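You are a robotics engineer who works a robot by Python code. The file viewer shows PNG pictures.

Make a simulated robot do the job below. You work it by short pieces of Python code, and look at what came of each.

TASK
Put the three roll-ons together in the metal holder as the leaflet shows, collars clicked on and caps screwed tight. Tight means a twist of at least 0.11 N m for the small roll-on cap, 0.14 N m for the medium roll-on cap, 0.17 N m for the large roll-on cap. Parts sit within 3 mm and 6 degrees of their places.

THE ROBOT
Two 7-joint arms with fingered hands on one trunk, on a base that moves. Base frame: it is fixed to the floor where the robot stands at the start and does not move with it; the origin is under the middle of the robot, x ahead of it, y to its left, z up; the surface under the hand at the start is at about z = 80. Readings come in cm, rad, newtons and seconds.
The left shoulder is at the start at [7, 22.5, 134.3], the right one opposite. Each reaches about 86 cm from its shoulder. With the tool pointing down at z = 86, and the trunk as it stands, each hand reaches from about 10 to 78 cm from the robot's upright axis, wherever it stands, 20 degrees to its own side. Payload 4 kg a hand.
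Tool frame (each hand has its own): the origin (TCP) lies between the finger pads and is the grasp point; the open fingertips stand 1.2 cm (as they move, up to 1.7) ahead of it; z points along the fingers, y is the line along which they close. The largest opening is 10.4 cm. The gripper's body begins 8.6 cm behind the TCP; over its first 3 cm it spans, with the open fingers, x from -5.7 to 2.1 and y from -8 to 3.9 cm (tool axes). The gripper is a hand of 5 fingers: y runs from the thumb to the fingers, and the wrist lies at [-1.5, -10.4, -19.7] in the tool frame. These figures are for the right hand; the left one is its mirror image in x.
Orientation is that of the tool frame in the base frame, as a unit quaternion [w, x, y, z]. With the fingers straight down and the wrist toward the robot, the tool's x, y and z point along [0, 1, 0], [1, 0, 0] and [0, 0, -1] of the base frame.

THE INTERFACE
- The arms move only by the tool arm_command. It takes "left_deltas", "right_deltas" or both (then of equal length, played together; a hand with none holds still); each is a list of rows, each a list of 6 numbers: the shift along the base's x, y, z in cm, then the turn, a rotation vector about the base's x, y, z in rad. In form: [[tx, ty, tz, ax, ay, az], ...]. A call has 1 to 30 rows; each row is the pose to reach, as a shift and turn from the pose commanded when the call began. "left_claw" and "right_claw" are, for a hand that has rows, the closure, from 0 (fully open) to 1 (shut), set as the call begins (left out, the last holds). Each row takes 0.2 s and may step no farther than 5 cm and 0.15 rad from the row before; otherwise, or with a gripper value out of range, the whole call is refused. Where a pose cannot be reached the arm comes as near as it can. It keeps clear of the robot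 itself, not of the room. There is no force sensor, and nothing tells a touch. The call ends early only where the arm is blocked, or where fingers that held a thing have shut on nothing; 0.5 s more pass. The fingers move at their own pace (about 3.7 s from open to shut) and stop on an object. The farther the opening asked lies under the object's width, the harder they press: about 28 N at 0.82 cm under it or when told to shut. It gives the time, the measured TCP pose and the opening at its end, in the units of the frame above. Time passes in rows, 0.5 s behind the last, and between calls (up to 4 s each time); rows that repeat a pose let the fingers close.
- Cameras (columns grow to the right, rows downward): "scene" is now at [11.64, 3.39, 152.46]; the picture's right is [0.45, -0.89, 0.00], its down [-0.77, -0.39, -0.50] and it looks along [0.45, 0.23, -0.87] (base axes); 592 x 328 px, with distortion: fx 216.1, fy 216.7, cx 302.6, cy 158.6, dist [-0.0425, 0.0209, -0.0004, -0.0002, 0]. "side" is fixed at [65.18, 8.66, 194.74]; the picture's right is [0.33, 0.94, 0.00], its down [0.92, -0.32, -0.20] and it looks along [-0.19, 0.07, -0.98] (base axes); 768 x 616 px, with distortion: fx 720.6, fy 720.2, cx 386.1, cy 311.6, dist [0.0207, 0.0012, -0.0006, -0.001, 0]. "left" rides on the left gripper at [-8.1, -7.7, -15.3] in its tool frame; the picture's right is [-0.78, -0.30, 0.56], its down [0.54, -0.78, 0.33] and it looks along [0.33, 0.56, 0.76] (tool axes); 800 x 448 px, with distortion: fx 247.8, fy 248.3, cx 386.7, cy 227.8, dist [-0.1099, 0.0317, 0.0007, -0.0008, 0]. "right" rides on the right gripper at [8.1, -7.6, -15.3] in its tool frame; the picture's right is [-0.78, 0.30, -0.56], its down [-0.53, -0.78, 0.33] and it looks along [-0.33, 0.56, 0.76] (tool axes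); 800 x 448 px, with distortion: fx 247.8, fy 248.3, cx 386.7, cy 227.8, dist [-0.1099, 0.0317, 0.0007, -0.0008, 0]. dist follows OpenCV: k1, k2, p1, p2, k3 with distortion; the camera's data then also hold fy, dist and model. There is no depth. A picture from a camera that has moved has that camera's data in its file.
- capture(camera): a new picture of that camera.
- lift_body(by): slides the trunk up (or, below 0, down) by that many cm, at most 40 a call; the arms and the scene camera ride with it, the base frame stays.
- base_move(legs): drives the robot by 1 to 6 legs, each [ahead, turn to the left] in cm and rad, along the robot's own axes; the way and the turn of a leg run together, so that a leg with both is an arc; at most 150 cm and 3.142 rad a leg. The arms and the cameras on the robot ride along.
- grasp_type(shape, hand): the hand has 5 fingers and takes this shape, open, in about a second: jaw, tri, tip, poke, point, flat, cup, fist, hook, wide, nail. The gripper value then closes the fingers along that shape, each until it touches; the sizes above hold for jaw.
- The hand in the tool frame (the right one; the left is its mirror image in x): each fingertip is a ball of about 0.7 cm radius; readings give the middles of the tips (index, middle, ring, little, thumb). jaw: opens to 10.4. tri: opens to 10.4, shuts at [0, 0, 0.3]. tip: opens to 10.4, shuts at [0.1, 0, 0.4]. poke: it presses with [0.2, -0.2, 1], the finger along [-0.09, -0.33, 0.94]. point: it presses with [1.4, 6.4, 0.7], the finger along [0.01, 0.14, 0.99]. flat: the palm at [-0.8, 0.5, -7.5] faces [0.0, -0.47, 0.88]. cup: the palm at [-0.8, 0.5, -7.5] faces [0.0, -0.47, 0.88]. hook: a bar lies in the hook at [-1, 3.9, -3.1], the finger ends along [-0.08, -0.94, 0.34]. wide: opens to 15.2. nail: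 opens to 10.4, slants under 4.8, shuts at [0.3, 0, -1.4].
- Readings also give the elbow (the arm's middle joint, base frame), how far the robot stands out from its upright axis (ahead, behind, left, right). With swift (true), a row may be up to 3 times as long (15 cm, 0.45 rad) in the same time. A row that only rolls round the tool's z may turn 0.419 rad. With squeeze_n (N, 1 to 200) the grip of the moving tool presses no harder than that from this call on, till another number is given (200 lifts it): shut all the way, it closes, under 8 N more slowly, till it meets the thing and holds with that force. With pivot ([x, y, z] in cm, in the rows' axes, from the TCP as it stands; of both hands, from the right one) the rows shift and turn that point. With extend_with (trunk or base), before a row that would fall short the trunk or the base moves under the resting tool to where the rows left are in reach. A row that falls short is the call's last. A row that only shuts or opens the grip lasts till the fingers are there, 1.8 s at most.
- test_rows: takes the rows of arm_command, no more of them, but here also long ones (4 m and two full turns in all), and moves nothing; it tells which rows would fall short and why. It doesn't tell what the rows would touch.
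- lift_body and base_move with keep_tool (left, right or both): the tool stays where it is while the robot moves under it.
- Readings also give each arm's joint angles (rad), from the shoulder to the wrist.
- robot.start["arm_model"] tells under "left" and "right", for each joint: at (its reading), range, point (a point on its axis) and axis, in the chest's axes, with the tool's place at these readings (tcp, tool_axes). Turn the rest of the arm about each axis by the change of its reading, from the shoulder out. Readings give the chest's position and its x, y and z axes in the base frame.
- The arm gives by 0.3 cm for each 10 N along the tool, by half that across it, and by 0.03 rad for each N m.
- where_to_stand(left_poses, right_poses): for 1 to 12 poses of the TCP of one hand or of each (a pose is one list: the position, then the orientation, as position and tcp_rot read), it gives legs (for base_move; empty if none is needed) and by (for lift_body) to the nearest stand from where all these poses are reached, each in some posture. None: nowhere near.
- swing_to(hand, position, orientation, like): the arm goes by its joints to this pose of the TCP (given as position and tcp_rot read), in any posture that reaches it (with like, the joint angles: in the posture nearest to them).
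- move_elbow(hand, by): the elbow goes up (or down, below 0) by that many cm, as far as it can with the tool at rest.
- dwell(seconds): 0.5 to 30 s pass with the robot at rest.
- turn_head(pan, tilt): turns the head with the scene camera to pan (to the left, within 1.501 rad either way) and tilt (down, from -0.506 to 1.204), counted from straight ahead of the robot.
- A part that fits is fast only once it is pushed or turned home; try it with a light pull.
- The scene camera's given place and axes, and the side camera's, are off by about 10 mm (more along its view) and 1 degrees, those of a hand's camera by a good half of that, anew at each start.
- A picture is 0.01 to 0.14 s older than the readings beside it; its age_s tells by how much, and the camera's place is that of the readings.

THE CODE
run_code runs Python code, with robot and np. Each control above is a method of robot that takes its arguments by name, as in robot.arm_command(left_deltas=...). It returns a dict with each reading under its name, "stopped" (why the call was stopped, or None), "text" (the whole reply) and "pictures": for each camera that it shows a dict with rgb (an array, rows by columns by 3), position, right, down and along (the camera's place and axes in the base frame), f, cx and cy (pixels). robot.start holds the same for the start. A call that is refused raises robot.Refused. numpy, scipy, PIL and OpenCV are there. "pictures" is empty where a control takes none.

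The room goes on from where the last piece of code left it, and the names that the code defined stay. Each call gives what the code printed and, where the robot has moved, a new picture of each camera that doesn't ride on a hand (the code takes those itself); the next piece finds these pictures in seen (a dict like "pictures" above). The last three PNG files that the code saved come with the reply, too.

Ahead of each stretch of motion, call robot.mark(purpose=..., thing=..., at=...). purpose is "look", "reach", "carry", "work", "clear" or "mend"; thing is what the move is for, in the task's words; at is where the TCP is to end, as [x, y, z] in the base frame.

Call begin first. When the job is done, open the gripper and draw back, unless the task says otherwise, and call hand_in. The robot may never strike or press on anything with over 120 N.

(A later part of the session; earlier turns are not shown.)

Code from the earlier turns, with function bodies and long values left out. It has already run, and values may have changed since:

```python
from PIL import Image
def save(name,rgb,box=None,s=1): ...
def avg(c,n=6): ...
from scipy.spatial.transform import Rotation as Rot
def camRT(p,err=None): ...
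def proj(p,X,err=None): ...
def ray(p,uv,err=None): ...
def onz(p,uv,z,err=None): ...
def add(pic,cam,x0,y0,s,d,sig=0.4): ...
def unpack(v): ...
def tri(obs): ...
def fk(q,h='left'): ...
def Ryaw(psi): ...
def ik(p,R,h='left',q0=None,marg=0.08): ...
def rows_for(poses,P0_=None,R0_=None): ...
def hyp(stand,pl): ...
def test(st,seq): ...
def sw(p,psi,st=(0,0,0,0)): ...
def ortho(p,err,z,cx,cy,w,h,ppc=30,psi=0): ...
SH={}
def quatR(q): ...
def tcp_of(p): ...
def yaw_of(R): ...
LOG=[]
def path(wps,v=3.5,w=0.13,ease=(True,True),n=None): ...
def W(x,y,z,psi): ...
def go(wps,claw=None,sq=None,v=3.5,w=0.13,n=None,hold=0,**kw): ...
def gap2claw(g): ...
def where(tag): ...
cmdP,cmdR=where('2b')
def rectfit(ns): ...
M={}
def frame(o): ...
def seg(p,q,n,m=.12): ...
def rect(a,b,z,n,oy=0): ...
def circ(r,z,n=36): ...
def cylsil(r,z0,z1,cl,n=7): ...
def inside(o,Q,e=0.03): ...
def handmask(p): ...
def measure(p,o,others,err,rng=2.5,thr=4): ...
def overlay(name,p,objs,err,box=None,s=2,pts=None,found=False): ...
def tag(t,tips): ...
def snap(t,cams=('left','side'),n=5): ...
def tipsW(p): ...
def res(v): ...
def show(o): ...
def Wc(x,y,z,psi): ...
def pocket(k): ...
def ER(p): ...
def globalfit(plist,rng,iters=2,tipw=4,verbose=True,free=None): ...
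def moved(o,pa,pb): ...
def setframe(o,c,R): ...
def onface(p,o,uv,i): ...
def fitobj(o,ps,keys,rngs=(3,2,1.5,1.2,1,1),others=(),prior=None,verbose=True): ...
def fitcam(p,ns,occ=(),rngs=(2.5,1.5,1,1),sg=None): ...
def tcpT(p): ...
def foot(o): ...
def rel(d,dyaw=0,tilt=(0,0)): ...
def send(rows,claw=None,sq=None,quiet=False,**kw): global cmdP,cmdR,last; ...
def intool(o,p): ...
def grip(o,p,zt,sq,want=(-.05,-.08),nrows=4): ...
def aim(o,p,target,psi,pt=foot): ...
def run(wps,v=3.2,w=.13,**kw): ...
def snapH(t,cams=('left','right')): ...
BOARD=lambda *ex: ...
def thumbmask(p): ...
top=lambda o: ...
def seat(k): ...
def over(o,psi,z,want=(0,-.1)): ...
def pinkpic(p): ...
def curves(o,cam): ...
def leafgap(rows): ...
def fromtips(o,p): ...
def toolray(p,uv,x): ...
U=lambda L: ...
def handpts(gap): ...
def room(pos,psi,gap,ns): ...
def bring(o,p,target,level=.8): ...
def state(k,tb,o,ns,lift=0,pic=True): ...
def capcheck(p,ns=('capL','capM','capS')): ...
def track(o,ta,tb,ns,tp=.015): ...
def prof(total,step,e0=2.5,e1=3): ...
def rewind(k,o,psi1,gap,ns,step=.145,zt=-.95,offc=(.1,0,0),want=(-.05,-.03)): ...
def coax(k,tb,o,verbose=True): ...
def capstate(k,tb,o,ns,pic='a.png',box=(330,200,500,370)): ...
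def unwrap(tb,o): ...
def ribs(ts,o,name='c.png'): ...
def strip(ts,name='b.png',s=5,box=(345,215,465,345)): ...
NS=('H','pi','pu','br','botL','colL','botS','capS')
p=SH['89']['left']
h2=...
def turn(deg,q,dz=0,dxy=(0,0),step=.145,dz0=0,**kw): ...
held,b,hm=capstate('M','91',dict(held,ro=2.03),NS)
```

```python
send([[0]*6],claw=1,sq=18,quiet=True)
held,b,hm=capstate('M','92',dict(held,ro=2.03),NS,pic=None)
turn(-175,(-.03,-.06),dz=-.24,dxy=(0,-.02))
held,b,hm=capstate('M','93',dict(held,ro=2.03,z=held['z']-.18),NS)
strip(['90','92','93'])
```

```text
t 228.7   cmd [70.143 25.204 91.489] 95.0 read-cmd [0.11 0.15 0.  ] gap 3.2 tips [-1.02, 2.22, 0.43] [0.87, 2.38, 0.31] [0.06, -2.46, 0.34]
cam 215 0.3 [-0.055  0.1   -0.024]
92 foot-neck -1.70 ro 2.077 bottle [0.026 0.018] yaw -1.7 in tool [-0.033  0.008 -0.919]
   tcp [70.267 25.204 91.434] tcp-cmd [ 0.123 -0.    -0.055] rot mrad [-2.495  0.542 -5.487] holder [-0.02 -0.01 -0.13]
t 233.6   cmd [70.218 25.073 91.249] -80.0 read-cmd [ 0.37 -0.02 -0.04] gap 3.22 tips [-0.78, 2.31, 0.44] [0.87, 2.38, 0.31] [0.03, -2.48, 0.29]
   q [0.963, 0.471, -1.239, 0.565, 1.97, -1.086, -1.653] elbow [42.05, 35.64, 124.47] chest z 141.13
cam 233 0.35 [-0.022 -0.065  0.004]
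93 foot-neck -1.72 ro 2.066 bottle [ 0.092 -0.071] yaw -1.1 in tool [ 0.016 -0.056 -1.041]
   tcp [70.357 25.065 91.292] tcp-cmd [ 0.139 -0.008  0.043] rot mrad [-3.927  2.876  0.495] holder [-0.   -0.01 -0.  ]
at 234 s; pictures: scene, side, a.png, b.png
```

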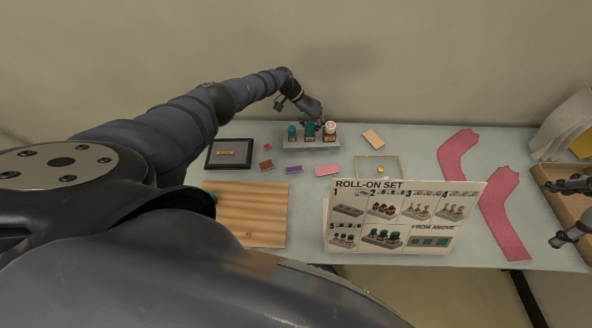

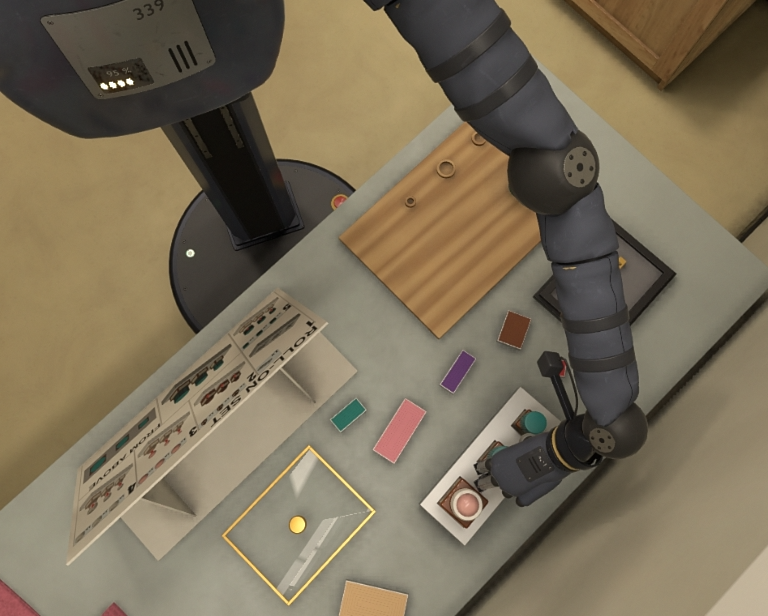

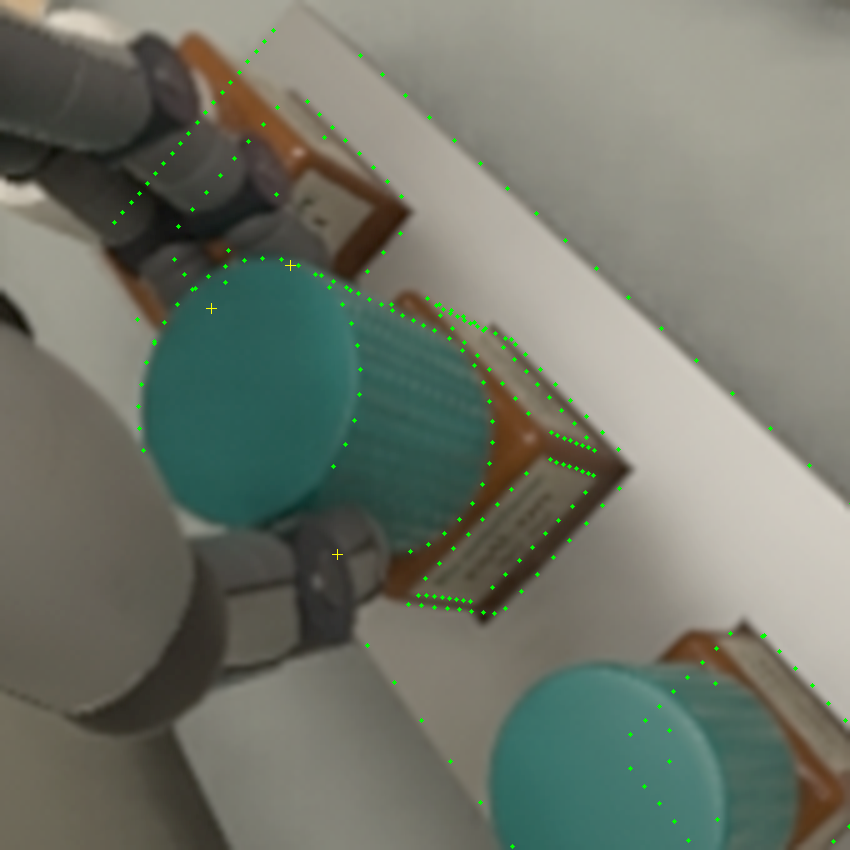

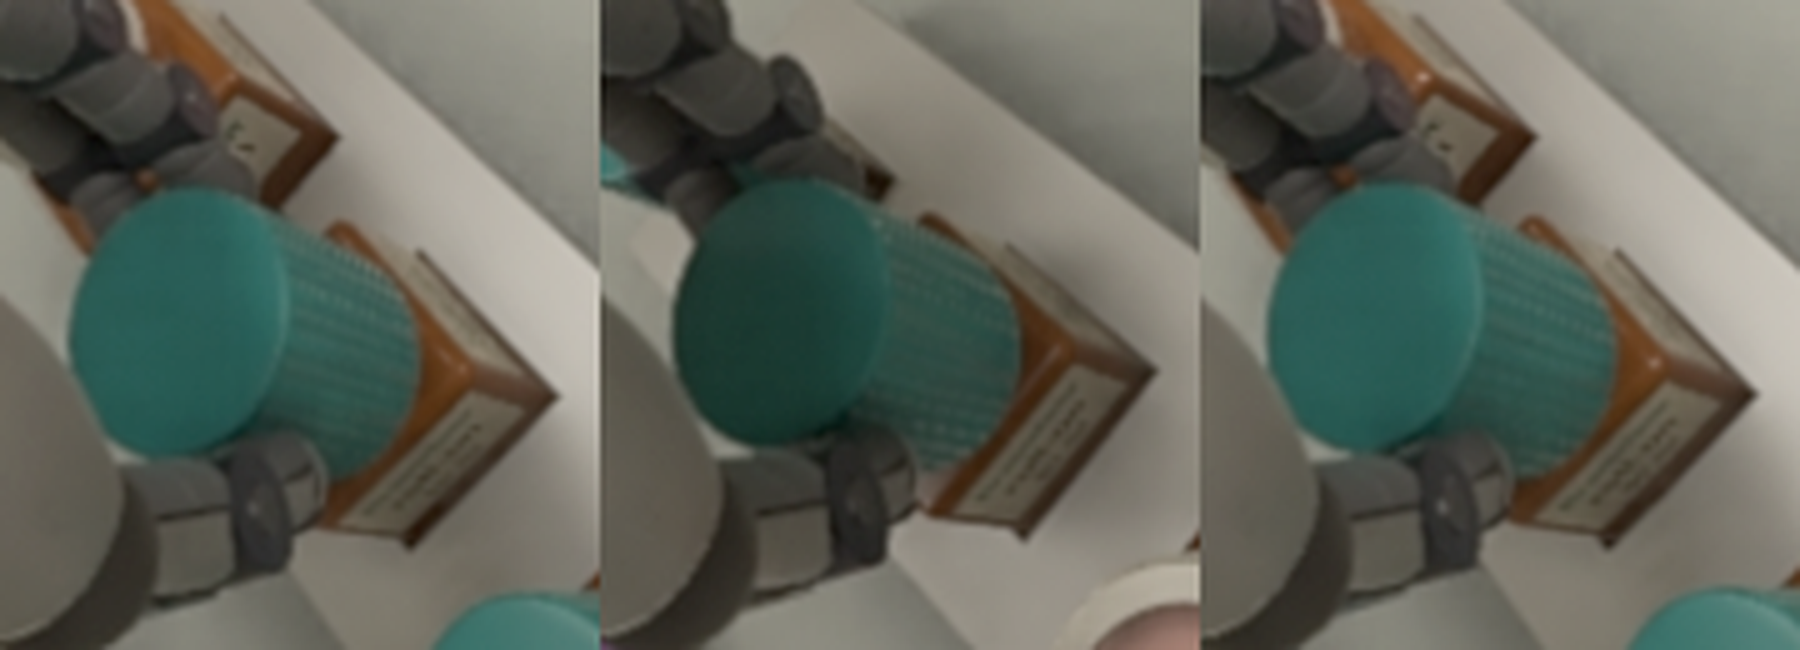

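```python
def joint(k,tb,o0,ro,rngs=(2.5,2,1.5,1,1),verbose=True):
    """bottle and cap as one coaxial thing, free to lean"""
    p=SH[tb]['left'];e=ER(p);tc=camRT(p,e)[1];b0=dict(M['bot'+k],x=pocket(k)[0],y=pocket(k)[1],tx=0.,ty=0.)
    def mk(v):
        b=dict(b0,x=b0['x']+v[0],y=b0['y']+v[1],yaw=M['H']['yaw']+v[2],tx=v[3],ty=v[4],z=b0['z']+v[6]);c,R=frame(b);t=c+R[:,2]*(v[5]+o0['h'])
        return b,dict(o0,x=t[0],y=t[1],z=t[2],tx=v[3],ty=v[4],ro=ro)
    v0=np.array([0,0,-1,0,0,foot(o0)[2]-b0['z'],0]);v=v0.copy();sg=np.array([.12,.12,3,.015,.015,1,.03])
    for rng in rngs:
        A=np.diag(1/sg**2);g=(v-v0)/sg**2;obs=mk(v);rs=[]
        for j in (0,1):
            idx,uv,nn,w=measure(p,obs[j],list(obs)+[M['H']],e,rng)
            f=lambda v:((proj(p,curves(mk(v)[j],tc)[0][idx],e)-uv)*nn).sum(1)
            r=f(v);J=np.array([(f(v+1e-5*np.eye(7)[i])-r)/1e-5 for i in range(7)]).T
            ww=w/(1+(r/(rng/3))**2)/.6**2;A+=J.T@(J*ww[:,None]);g+=J.T@(r*ww);rs.append(r)
        v=v-np.linalg.solve(A,g)
    if verbose: print(tb,'psi %.0f'%yaw_of(tcpT(p)[1]),np.round(v,3),'sd %.3f'%np.sqrt(np.linalg.inv(A)[5,5]),'res %.2f'%np.median(abs(np.concatenate(rs))))
    return v,mk(v)
print([t for t in SH if t.startswith('open')])
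ko=[t for t in SH if t.startswith('open')][-1];thumbmask(SH[ko]['left']);fitcam(SH[ko]['left'],NS,[held])
for t in ['89','90',ko,'91','92','93']: joint('M',t,held,2.05)
print('small')
for t in list(SH)[list(SH).index('68'):list(SH).index('85')]:
    if tcpT(SH[t]['left'])[0][2]<90.7 and tcpT(SH[t]['left'])[0][0]>60: joint('S',t,dict(M['capS'],z=M['capS']['z']+.3),1.6)
```

```text
['open74', 'open80', 'open86', 'open98']
cam 265 0.3 [-0.05   0.016  0.024]
89 psi 95 [ 0.054 -0.029 -1.157 -0.002  0.001 -1.537 -0.002] sd 0.055 res 0.20
90 psi -80 [-0.002 -0.038 -1.895  0.004 -0.005 -1.658  0.003] sd 0.047 res 0.20
open98 psi -80 [ 0.009 -0.031 -1.772  0.003 -0.004 -1.679  0.002] sd 0.045 res 0.20
91 psi 95 [ 0.047  0.036 -1.886 -0.003  0.006 -1.652  0.003] sd 0.051 res 0.20
92 psi 95 [ 0.059  0.035 -1.923 -0.004  0.005 -1.662  0.001] sd 0.049 res 0.15
93 psi -80 [ 0.084 -0.102 -1.188  0.009  0.003 -1.759  0.009] sd 0.045 res 0.20
small
68 psi 10 [ 0.098 -0.081 -0.126 -0.008  0.019 -1.679  0.001] sd 0.050 res 0.20
69 psi -80 [ 0.079 -0.091 -0.776  0.013  0.01  -1.67   0.003] sd 0.057 res 0.20
open74 psi -80 [ 0.029  0.048 -2.728 -0.004  0.013 -1.754 -0.   ] sd 0.047 res 0.20
70 psi 95 [ 0.085 -0.082 -0.594 -0.    -0.002 -1.501  0.   ] sd 0.073 res 0.20
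71 psi 95 [ 0.114  0.048  0.828 -0.023 -0.007 -1.641  0.005] sd 0.061 res 0.30
72 psi -10 [-0.046 -0.083 -0.408  0.007  0.006 -1.703  0.003] sd 0.064 res 0.30
73 psi -45 [ 0.001 -0.096 -2.131  0.008  0.006 -1.845  0.007] sd 0.057 res 0.30
74 psi -80 [-0.074 -0.124 -1.109  0.03   0.018 -1.899  0.002] sd 0.051 res 0.30
open80 psi -80 [ 0.049 -0.001 -0.133  0.01   0.015 -1.827  0.005] sd 0.056 res 0.20
75 psi 70 [ 0.095 -0.098 -2.145 -0.006 -0.    -1.638  0.001] sd 0.056 res 0.20
76 psi 70 [ 0.106  0.004 -4.316 -0.021 -0.003 -1.809  0.007] sd 0.062 res 0.40
77 psi 20 [ 0.091 -0.062 -0.835 -0.022  0.02  -1.942  0.002] sd 0.047 res 0.20
78 psi -30 [-0.039 -0.102 -2.403  0.001 -0.001 -1.919  0.007] sd 0.055 res 0.30
79 psi -80 [-0.075 -0.133 -0.83   0.034  0.01  -2.012  0.004] sd 0.049 res 0.20
open86 psi -80 [-0.027  0.015 -0.911 -0.004  0.005 -1.696 -0.004] sd 0.070 res 0.20
80 psi 50 [ 0.058  0.038 -1.901 -0.001 -0.006 -1.962  0.009] sd 0.051 res 0.20
81 psi 50 [ 0.026 -0.027 -2.145 -0.019 -0.011 -1.994  0.002] sd 0.053 res 0.20
82 psi 5 [ 0.074 -0.087 -1.086 -0.009  0.019 -1.987  0.001] sd 0.052 res 0.20
83 psi -14 [-0.01  -0.114 -3.417  0.009  0.009 -1.872 -0.001] sd 0.064 res 0.20
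84 psi -15 [-0.014 -0.113 -2.128  0.003  0.007 -1.897 -0.001] sd 0.053 res 0.20
at 234 s; pictures: none, as the robot has not moved
```

```python
def capstate2(k,tb,o,ns,ro,pic='a.png',box=(330,200,500,370)):
    p=snapH(tb,('left','right','side'));thumbmask(p);fitcam(p,ns,[o])
    v,(b,c)=joint(k,tb,o,ro)
    h=fitobj(M['H'],[SH[tb]['side']],['x','y','yaw'],rngs=(3,2,1,1),others=[M['bot'+j] for j in'LMS'],verbose=False)
    T,Rt=tcpT(p);hm=np.round([h[j]-M['H'][j] for j in('x','y','yaw')],2)
    q=last['left_tcp_rot'];Rr=Rot.from_quat([q[1],q[2],q[3],q[0]]).as_matrix()
    lag=1000*Rot.from_matrix(Rt@cmdR.T).as_rotvec()
    print('   in tool',intool(c,p),'tcp-cmd',T-cmdP,'rot mrad',np.round(lag,1),'read',np.round(1000*Rot.from_matrix(Rr@cmdR.T).as_rotvec(),1),'holder',hm)
    if pic:
        a=overlay(None,p,[M['H'],b,c],ER(p),box,5,tipsW(p));Image.fromarray((255*(a/255.)**.7).astype(np.uint8)).save(pic)
    return c,v,lag,hm
held=dict(held,x=pocket('M')[0]+.02,y=pocket('M')[1]-.02,z=89.61-1.77+held['h'])
rewind('M',held,95,5.2,['capS','colL','balL'],zt=-.9,want=(-.03,-.08),offc=(.1,.03,0))
held,v,lag,hm=capstate2('M','94',held,NS,2.05,pic=None)
assert np.linalg.norm(intool(held,SH['94']['left'])[:2])<.25
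send([[0]*6],claw=1,sq=18,quiet=True)
held,v,lag,hm=capstate2('M','95',held,NS,2.05,pic=None)
turn(-90,(-.03,-.06),dz=-.12,dxy=(0,0))
held,v,lag,hm=capstate2('M','96',held,NS,2.05)
strip(['94','95','96'])
```

```text
room ('colL', 0.98)
t 235.1   cmd [70.218 25.073 91.249] -80.0 read-cmd [ 0.37 -0.   -0.05] gap 5.22 tips [-0.76, 3.28, 0.35] [0.94, 3.25, 0.39] [-0.06, -3.44, 0.3]
t 240.2   cmd [70.147 25.235 91.388] 95.0 read-cmd [0.26 0.   0.04] gap 5.22 tips [-0.76, 3.28, 0.35] [0.94, 3.25, 0.39] [-0.06, -3.44, 0.3]
   q [0.86, 0.162, -0.984, 0.719, 0.253, -1.656, 2.161] elbow [42.45, 25.89, 120.82] chest z 141.17
cam 235 0.3 [-0.068  0.089  0.012]
94 psi 95 [ 0.1   -0.023 -1.502 -0.002  0.003 -1.867 -0.003] sd 0.051 res 0.20
   in tool [-0.105 -0.104 -0.926] tcp-cmd [ 0.118  0.039 -0.126] rot mrad [-1.2  2.   1.2] read [-0.1  2.   2.8] holder [-0.01 -0.01 -0.06]
t 241.9   cmd [70.147 25.235 91.388] 95.0 read-cmd [ 0.31 -0.02  0.06] gap 3.33 tips [-0.94, 2.35, 0.32] [0.93, 2.38, 0.32] [0.02, -2.52, 0.28]
cam 227 0.3 [-0.064  0.096  0.025]
95 psi 95 [ 0.077  0.027 -1.459 -0.002  0.005 -1.852 -0.005] sd 0.051 res 0.20
   in tool [-0.037 -0.034 -0.915] tcp-cmd [ 0.175  0.026 -0.102] rot mrad [-0.7  1.9 -0.3] read [-0.  -0.   0.8] holder [-0.01 -0.01 -0.03]
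t 244.9   cmd [70.239 25.213 91.268] 5.0 read-cmd [0.16 0.07 0.09] gap 3.24 tips [-0.94, 2.35, 0.32] [0.87, 2.39, 0.42] [0.02, -2.52, 0.28]
   q [0.805, 0.689, -1.314, 1.335, 0.44, -0.799, 1.096] elbow [36.39, 42.13, 123.02] chest z 141.36
cam 295 0.2 [-0.013 -0.011  0.001]
96 psi 5 [ 0.108  0.021 -1.372  0.002  0.012 -1.855 -0.   ] sd 0.048 res 0.20
   in tool [-0.034 -0.016 -0.915] tcp-cmd [0.185 0.037 0.02 ] rot mrad [ 1.7  2.7 -0.5] read [ 2.7  2.9 -1. ] holder [-0.   -0.01 -0.03]
at 245 s; pictures: scene, side, a.png, b.png
```

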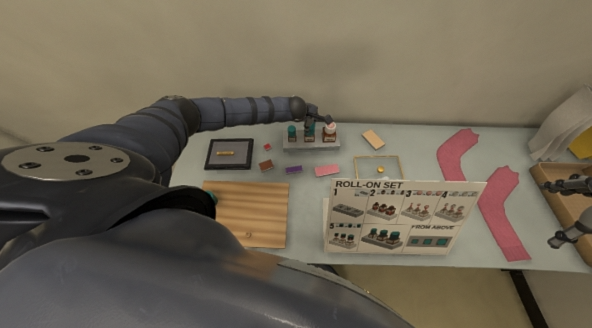

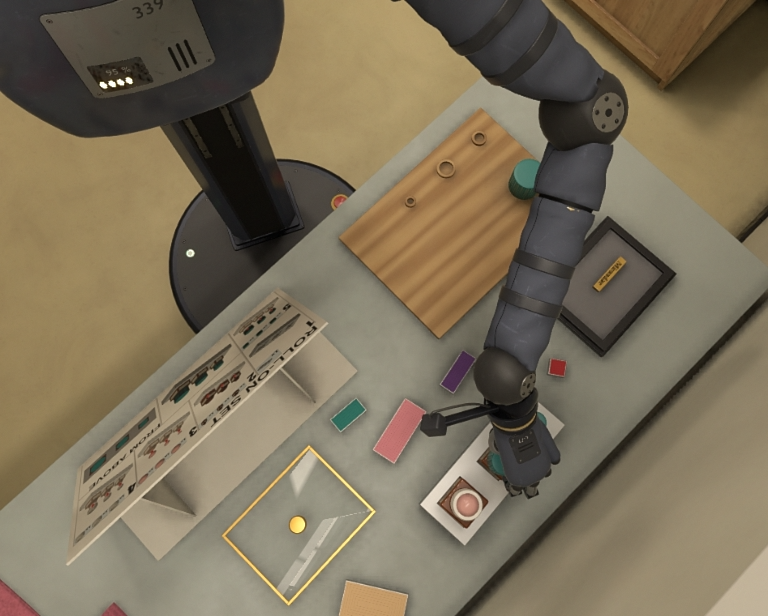

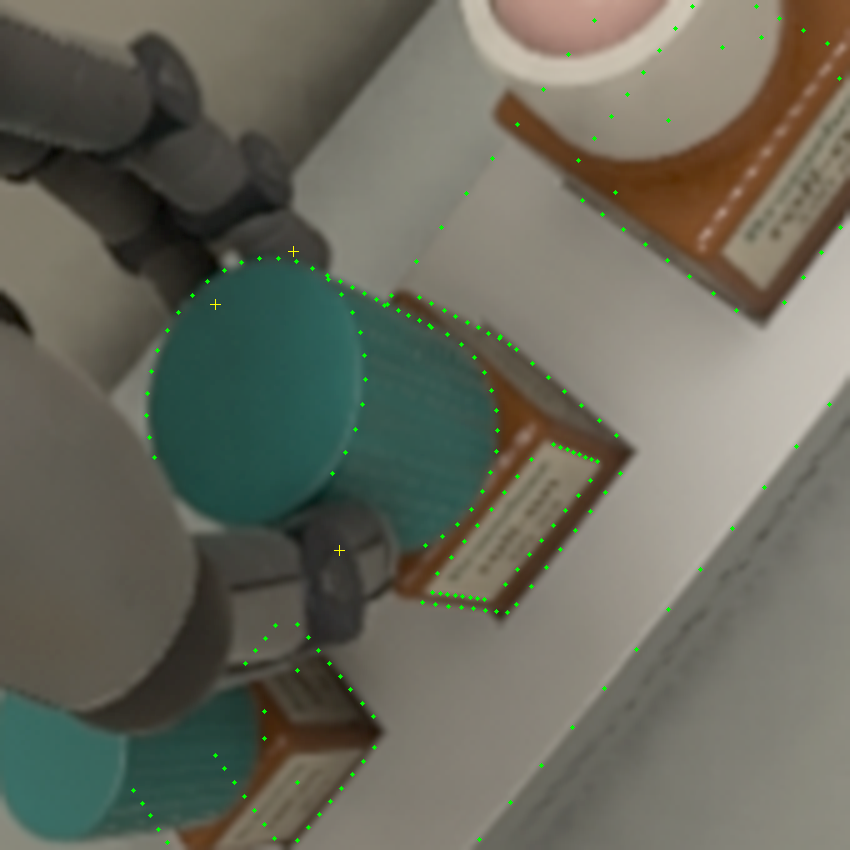

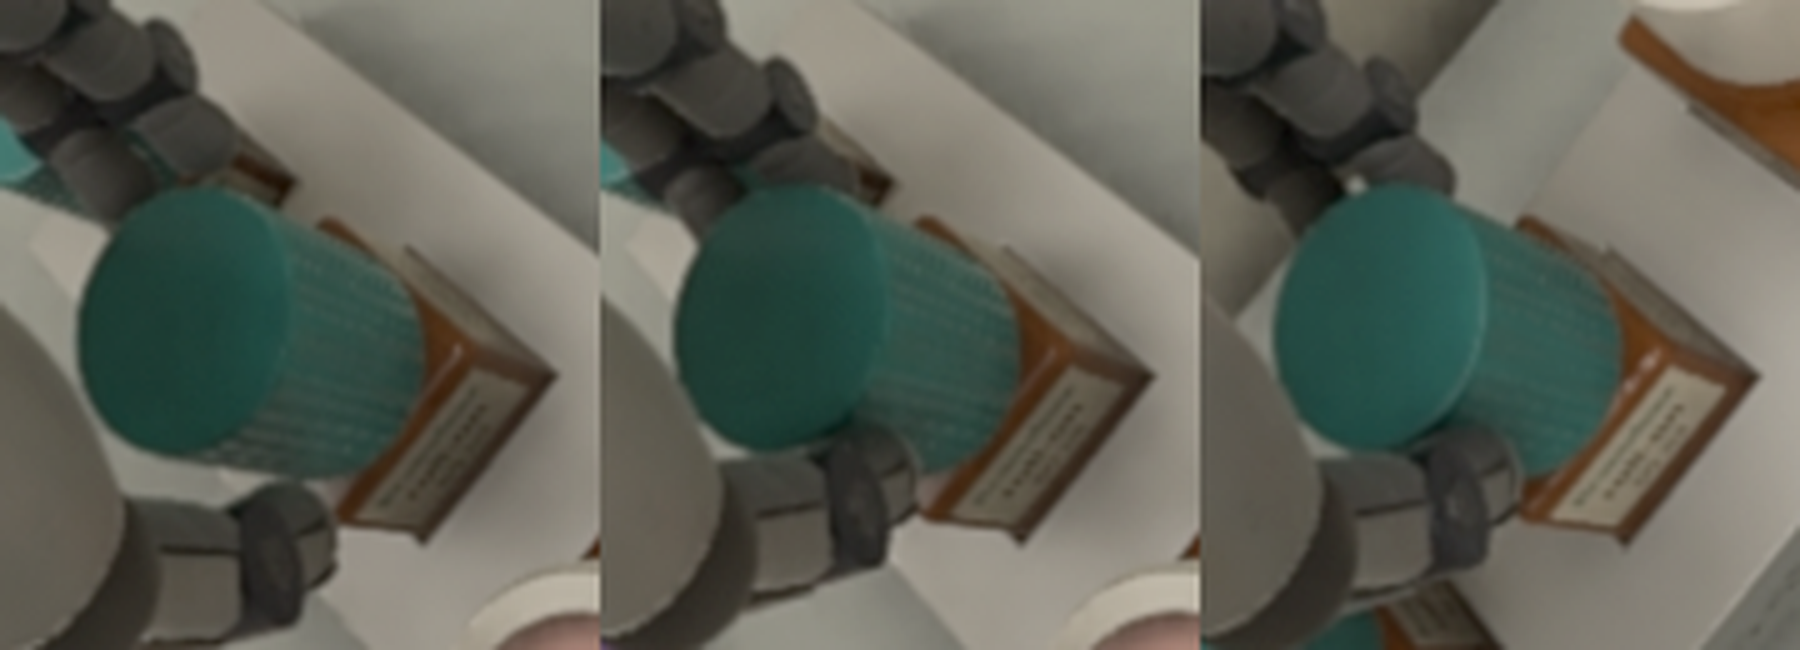

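```python
turn(-45,(-.03,-.04),dz=-.04,dxy=(-.05,0))
held,v,lag,hm=capstate2('M','97',held,NS,2.05)
ts=['96','97']
if lag[2]<8 and last['left_fingertips'][4][0]>-.2:
    turn(-40,(-.03,-.04),dz=-.04,dxy=(0,.02))
    held,v,lag,hm=capstate2('M','98',held,NS,2.05);ts.append('98')
strip(ts);ribs(['95']+ts,held)
```

```text
t 246.8   cmd [70.202 25.177 91.228] -40.0 read-cmd [0.15 0.09 0.09] gap 3.24 tips [-0.94, 2.35, 0.32] [0.87, 2.39, 0.42] [0.02, -2.52, 0.28]
   q [0.993, 0.728, -1.573, 1.117, 1.681, -0.429, -0.515] elbow [38.64, 43.01, 127.27] chest z 141.26
cam 321 0.3 [ 0.03   0.064 -0.021]
97 psi -40 [ 0.086 -0.044 -0.483 -0.002  0.002 -1.974 -0.006] sd 0.054 res 0.20
   in tool [-0.054 -0.053 -0.957] tcp-cmd [ 0.24  -0.012 -0.107] rot mrad [-2.  -1.3  3.2] read [-3.6 -1.7  2.8] holder [-0.   -0.01  0.03]
t 248.6   cmd [70.188 25.166 91.188] -80.0 read-cmd [0.25 0.06 0.05] gap 3.26 tips [-0.82, 2.35, 0.43] [0.88, 2.29, 0.34] [-0.12, -2.48, 0.34]
   q [0.972, 0.471, -1.271, 0.555, 2.004, -1.08, -1.667] elbow [42.32, 35.98, 124.61] chest z 141.27
cam 253 0.3 [-0.014  0.026  0.013]
98 psi -80 [ 0.05  -0.052 -1.735  0.    -0.001 -1.912  0.001] sd 0.046 res 0.10
   in tool [-0.029  0.004 -0.871] tcp-cmd [ 0.16  -0.015  0.089] rot mrad [-2.9  0.5  1.5] read [-4.  -0.3  3.7] holder [-0.   -0.01 -0.  ]
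95 N 37 amp 1.22 phase@40 -53
96 N 41 amp 0.89 phase@40 -108
97 N 37 amp 1.27 phase@40 -133
98 N 37 amp 2.11 phase@40 -158
at 249 s; pictures: scene, side, a.png, b.png, c.png
```

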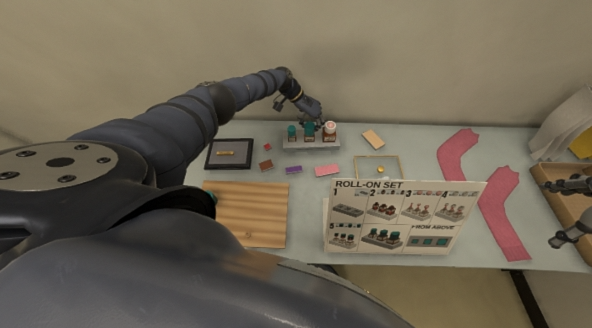

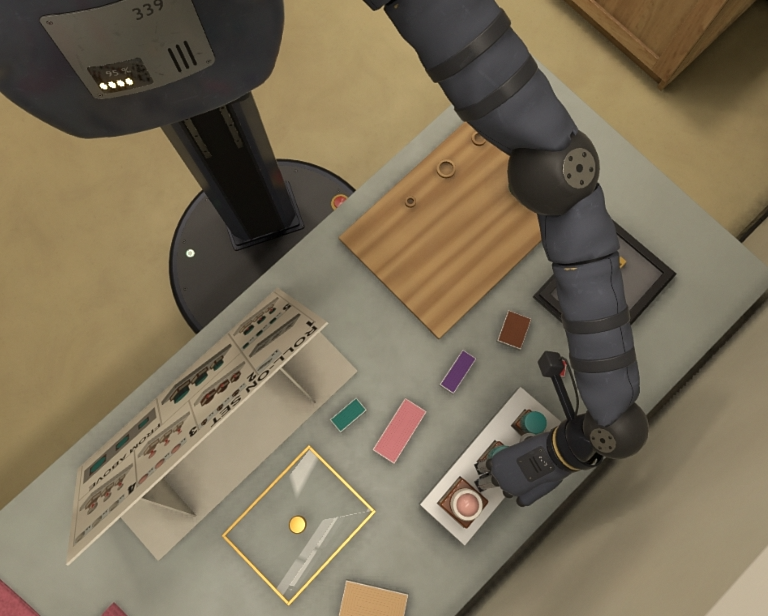

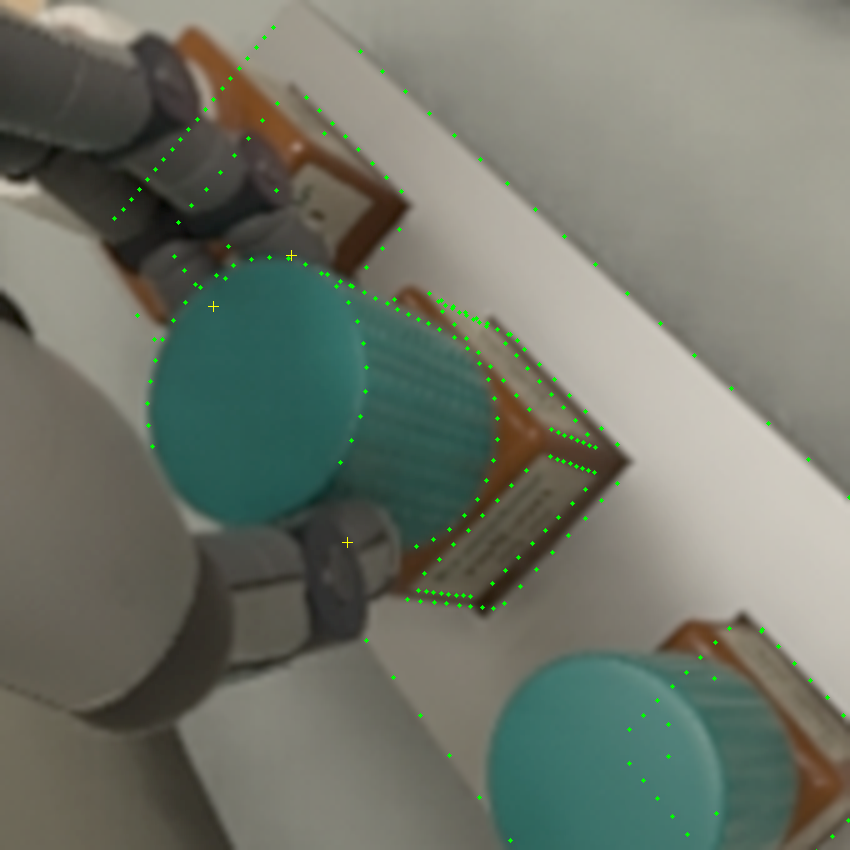

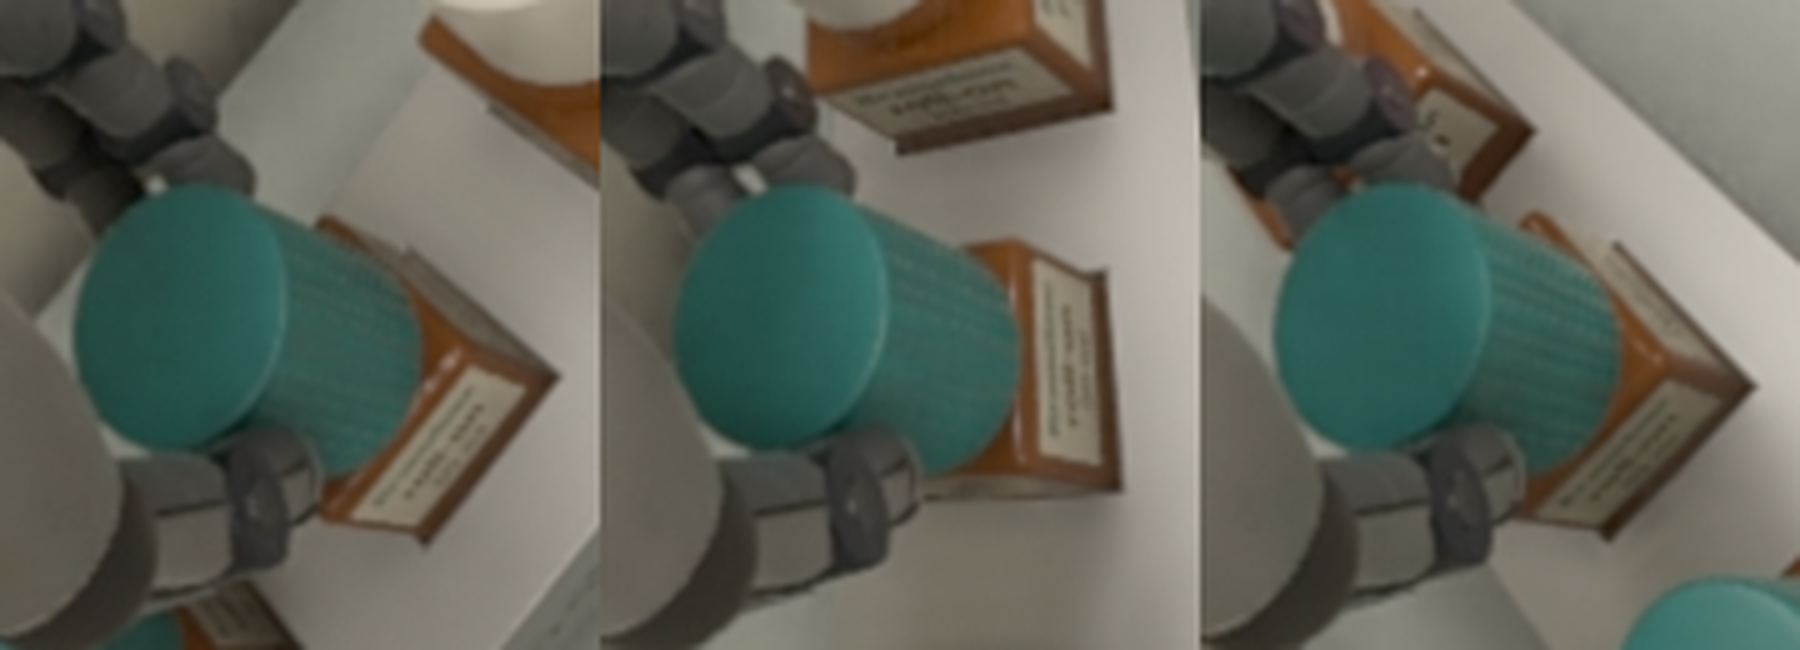

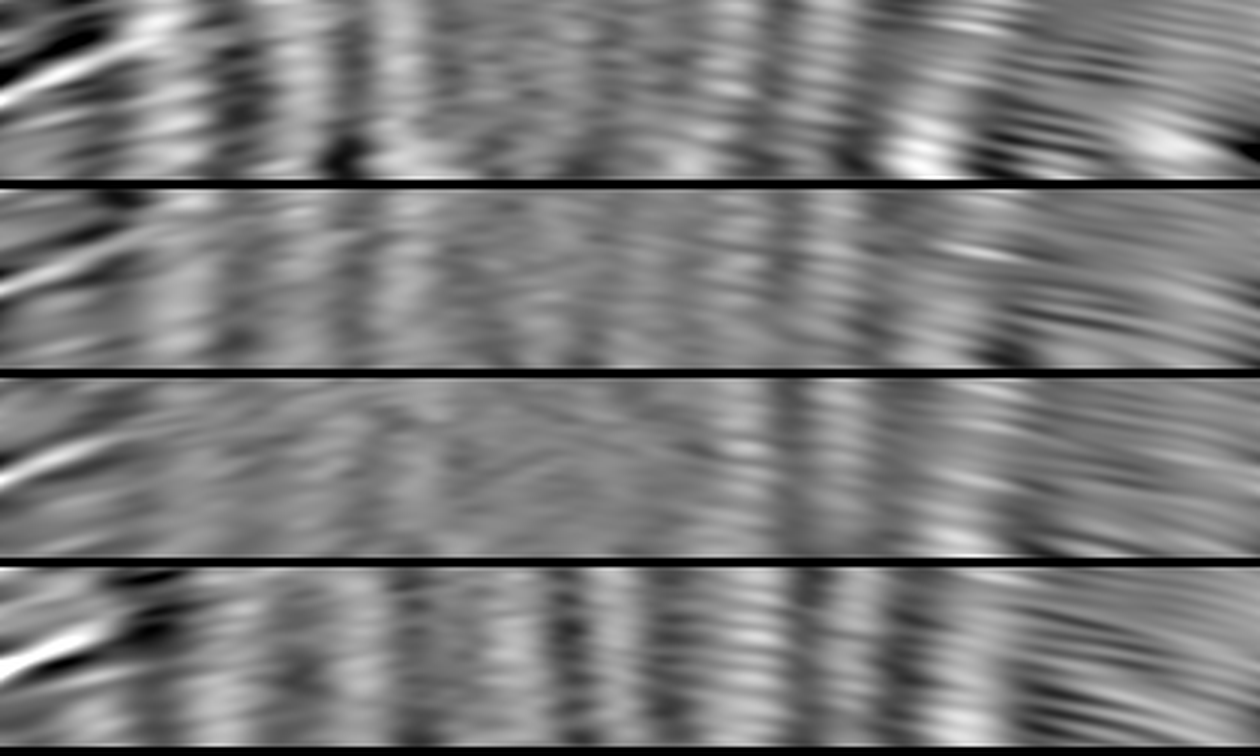

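```python
held=dict(held,x=pocket('M')[0]+.04,y=pocket('M')[1]-.02,z=89.61-1.96+held['h'],tx=0.,ty=0.)
rewind('M',held,30,5.2,['capS','colL','balL'],zt=-.9,want=(-.03,-.05),offc=(.14,.0,0))
held,v,lag,hm=capstate2('M','99',held,NS,2.05,pic=None)
assert np.linalg.norm(intool(held,SH['99']['left'])[:2])<.25
send([[0]*6],claw=1,sq=18,quiet=True)
held,v,lag,hm=capstate2('M','100',held,NS,2.05,pic=None)
turn(-35,(-.03,-.05),dz=-.05,step=.1)
held,v,lag,hm=capstate2('M','101',held,NS,2.05)
strip(['99','100','101']);ribs(['99','100','101'],held)
```

```text
room ('colL', 0.9)
t 250.1   cmd [70.188 25.166 91.188] -80.0 read-cmd [0.28 0.07 0.02] gap 5.22 tips [-0.92, 3.28, 0.4] [0.9, 3.29, 0.43] [-0.06, -3.38, 0.32]
t 253.8   cmd [70.182 25.239 91.198] 30.0 read-cmd [0.22 0.09 0.01] gap 5.23 tips [-0.92, 3.28, 0.4] [0.9, 3.29, 0.43] [-0.06, -3.38, 0.32]
   q [0.824, 0.595, -1.333, 1.309, 0.328, -1.114, 1.543] elbow [38.09, 39.47, 122.25] chest z 141.15
cam 266 0.2 [-0.065  0.014 -0.038]
99 psi 30 [ 0.033 -0.017 -1.288 -0.001  0.006 -1.979 -0.001] sd 0.046 res 0.20
   in tool [-0.089 -0.116 -0.853] tcp-cmd [0.194 0.079 0.027] rot mrad [-2.3  1.1  6.4] read [-0.   0.   4.4] holder [ 0.   -0.01 -0.02]
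t 255.3   cmd [70.182 25.239 91.198] 30.0 read-cmd [ 0.22  0.06 -0.01] gap 3.29 tips [-0.92, 2.19, 0.41] [0.87, 2.31, 0.27] [0.02, -2.52, 0.28]
cam 275 0.2 [-0.07   0.012 -0.047]
100 psi 30 [ 0.104  0.022 -1.42  -0.001  0.016 -1.943  0.003] sd 0.046 res 0.20
   in tool [-0.086  0.003 -0.915] tcp-cmd [0.188 0.055 0.004] rot mrad [-1.5  2.2  4.9] read [-1.7  1.   4.4] holder [ 0.   -0.01 -0.03]
t 257.4   cmd [70.206 25.214 91.148] -5.0 read-cmd [ 0.24 -0.03  0.04] gap 3.25 tips [-0.77, 2.26, 0.42] [0.89, 2.18, 0.26] [-0.45, -2.62, 0.29]
   q [0.895, 0.726, -1.466, 1.318, 0.555, -0.646, 0.984] elbow [37.21, 42.84, 125.28] chest z 141.1
cam 331 0.2 [0.045 0.069 0.014]
101 psi -4 [ 0.051 -0.076 -1.654  0.014  0.004 -1.973 -0.001] sd 0.050 res 0.20
   in tool [-0.134 -0.084 -0.909] tcp-cmd [0.223 0.002 0.028] rot mrad [ 0.3 -2.3 14.6] read [ 1.4 -1.5 17.9] holder [ 0.01 -0.   -0.09]
99 N 35 amp 1.20 phase@40 -117
100 N 34 amp 1.45 phase@40 -158
101 N 37 amp 0.66 phase@40 26
at 257 s; pictures: scene, side, a.png, b.png, c.png
```

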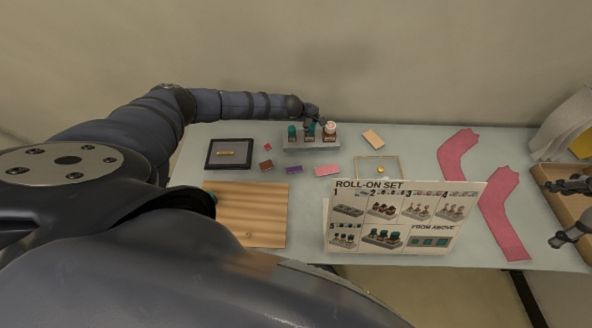

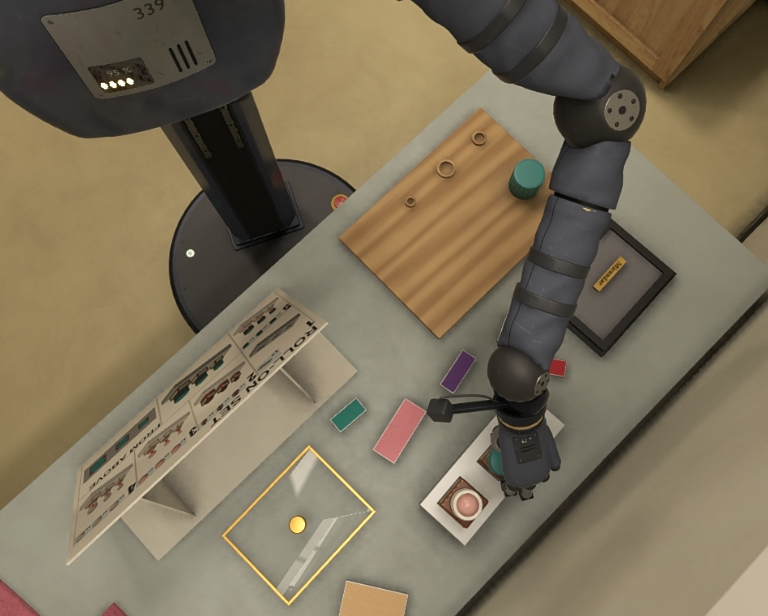

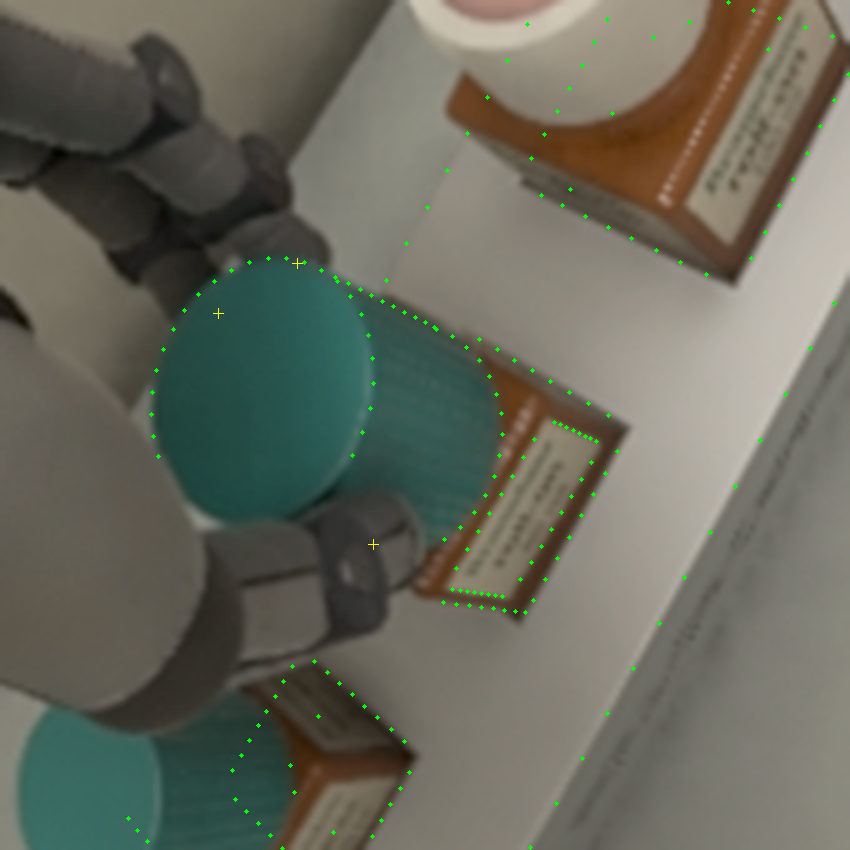

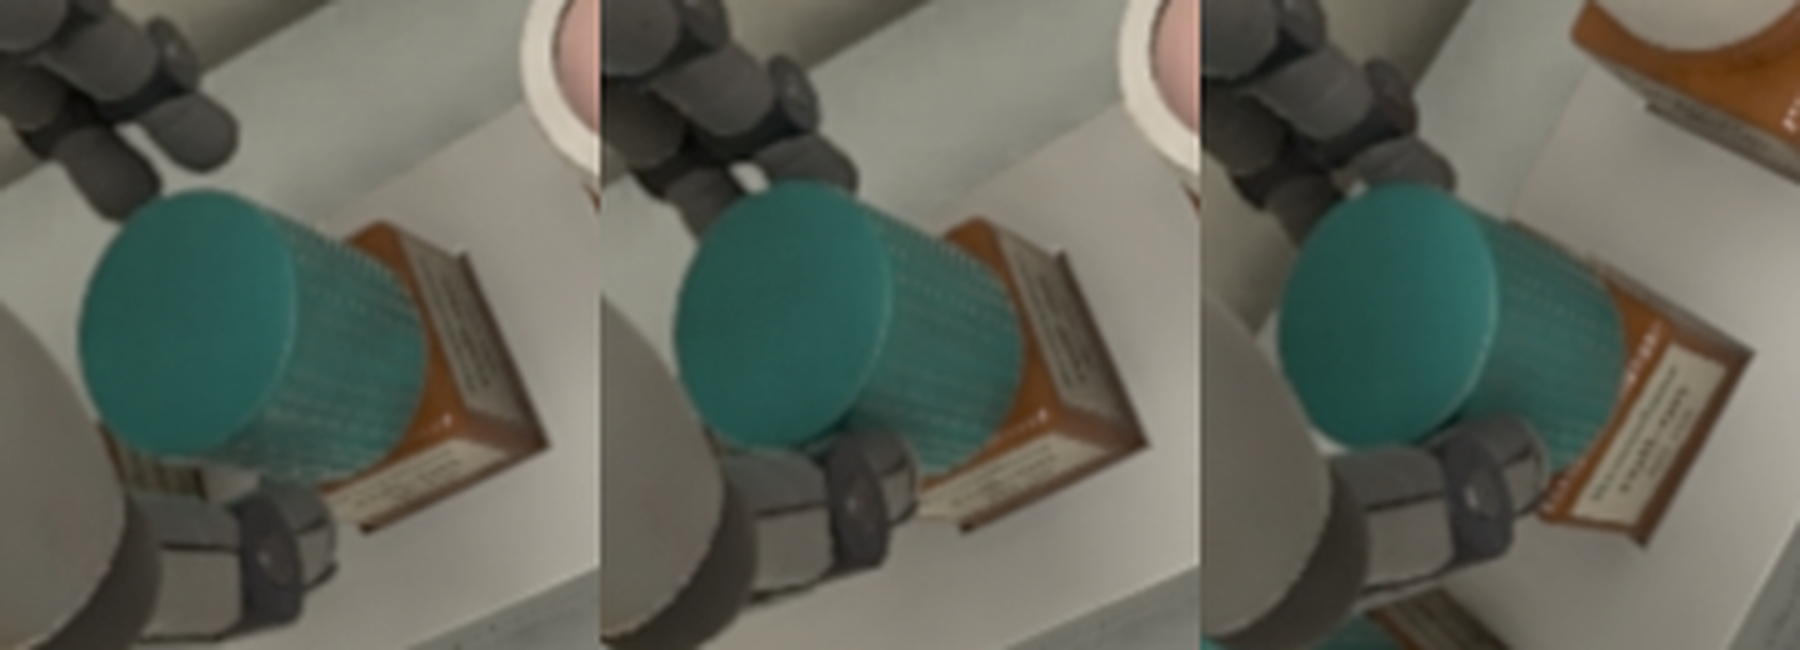

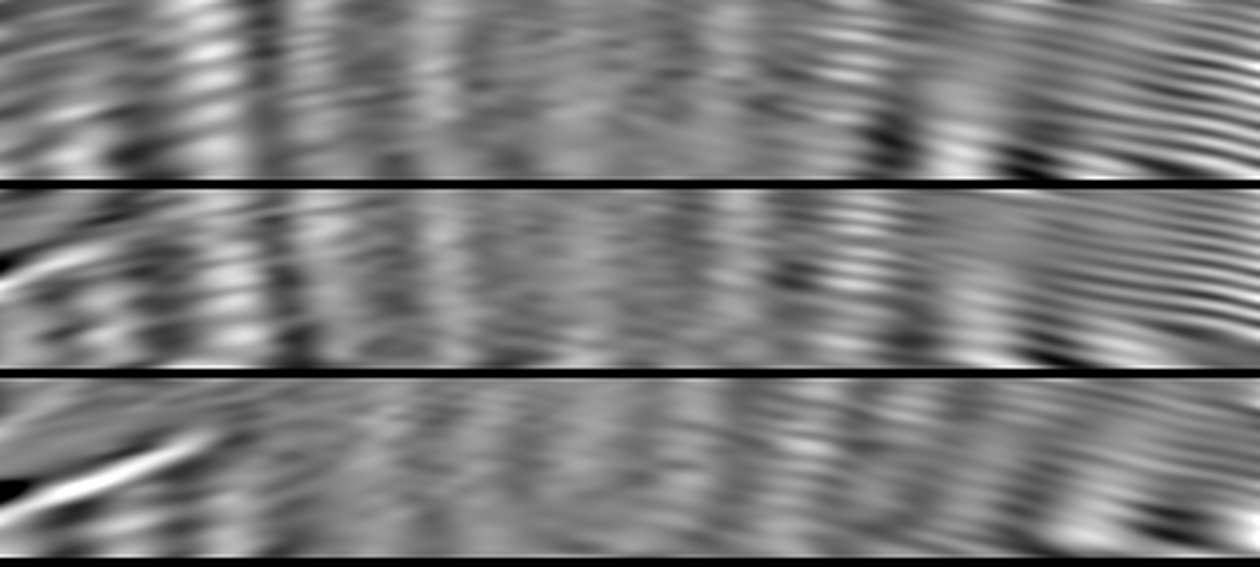

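```python
turn(-10,(-.08,-.05),dz=0,step=.08)
held,v,lag,hm=capstate2('M','102',held,NS,2.05)
strip(['100','101','102']);ribs(['100','101','102'],held)
```

```text
t 258.6   cmd [70.218 25.203 91.148] -15.0 read-cmd [ 0.2  -0.08  0.07] gap 3.16 tips [-0.96, 2.34, 0.41] [1.0, 2.15, 0.28] [0.01, -2.53, 0.28]
   q [0.972, 0.744, -1.585, 1.283, 0.738, -0.49, 0.756] elbow [38.05, 43.63, 126.82] chest z 141.11
cam 250 0.4 [-0.06   0.001 -0.089]
102 psi -14 [ 0.086 -0.032 -1.846  0.007  0.003 -1.955  0.004] sd 0.047 res 0.20
   in tool [-0.08  -0.022 -0.923] tcp-cmd [0.192 0.017 0.037] rot mrad [-0.9  0.2 14.3] read [-1.6 -1.2 13.6] holder [ 0.01 -0.01 -0.12]
100 N 35 amp 1.39 phase@40 -136
101 N 39 amp 0.70 phase@40 20
102 N 35 amp 1.12 phase@40 -56
at 259 s; pictures: scene, side, a.png, b.png, c.png
```

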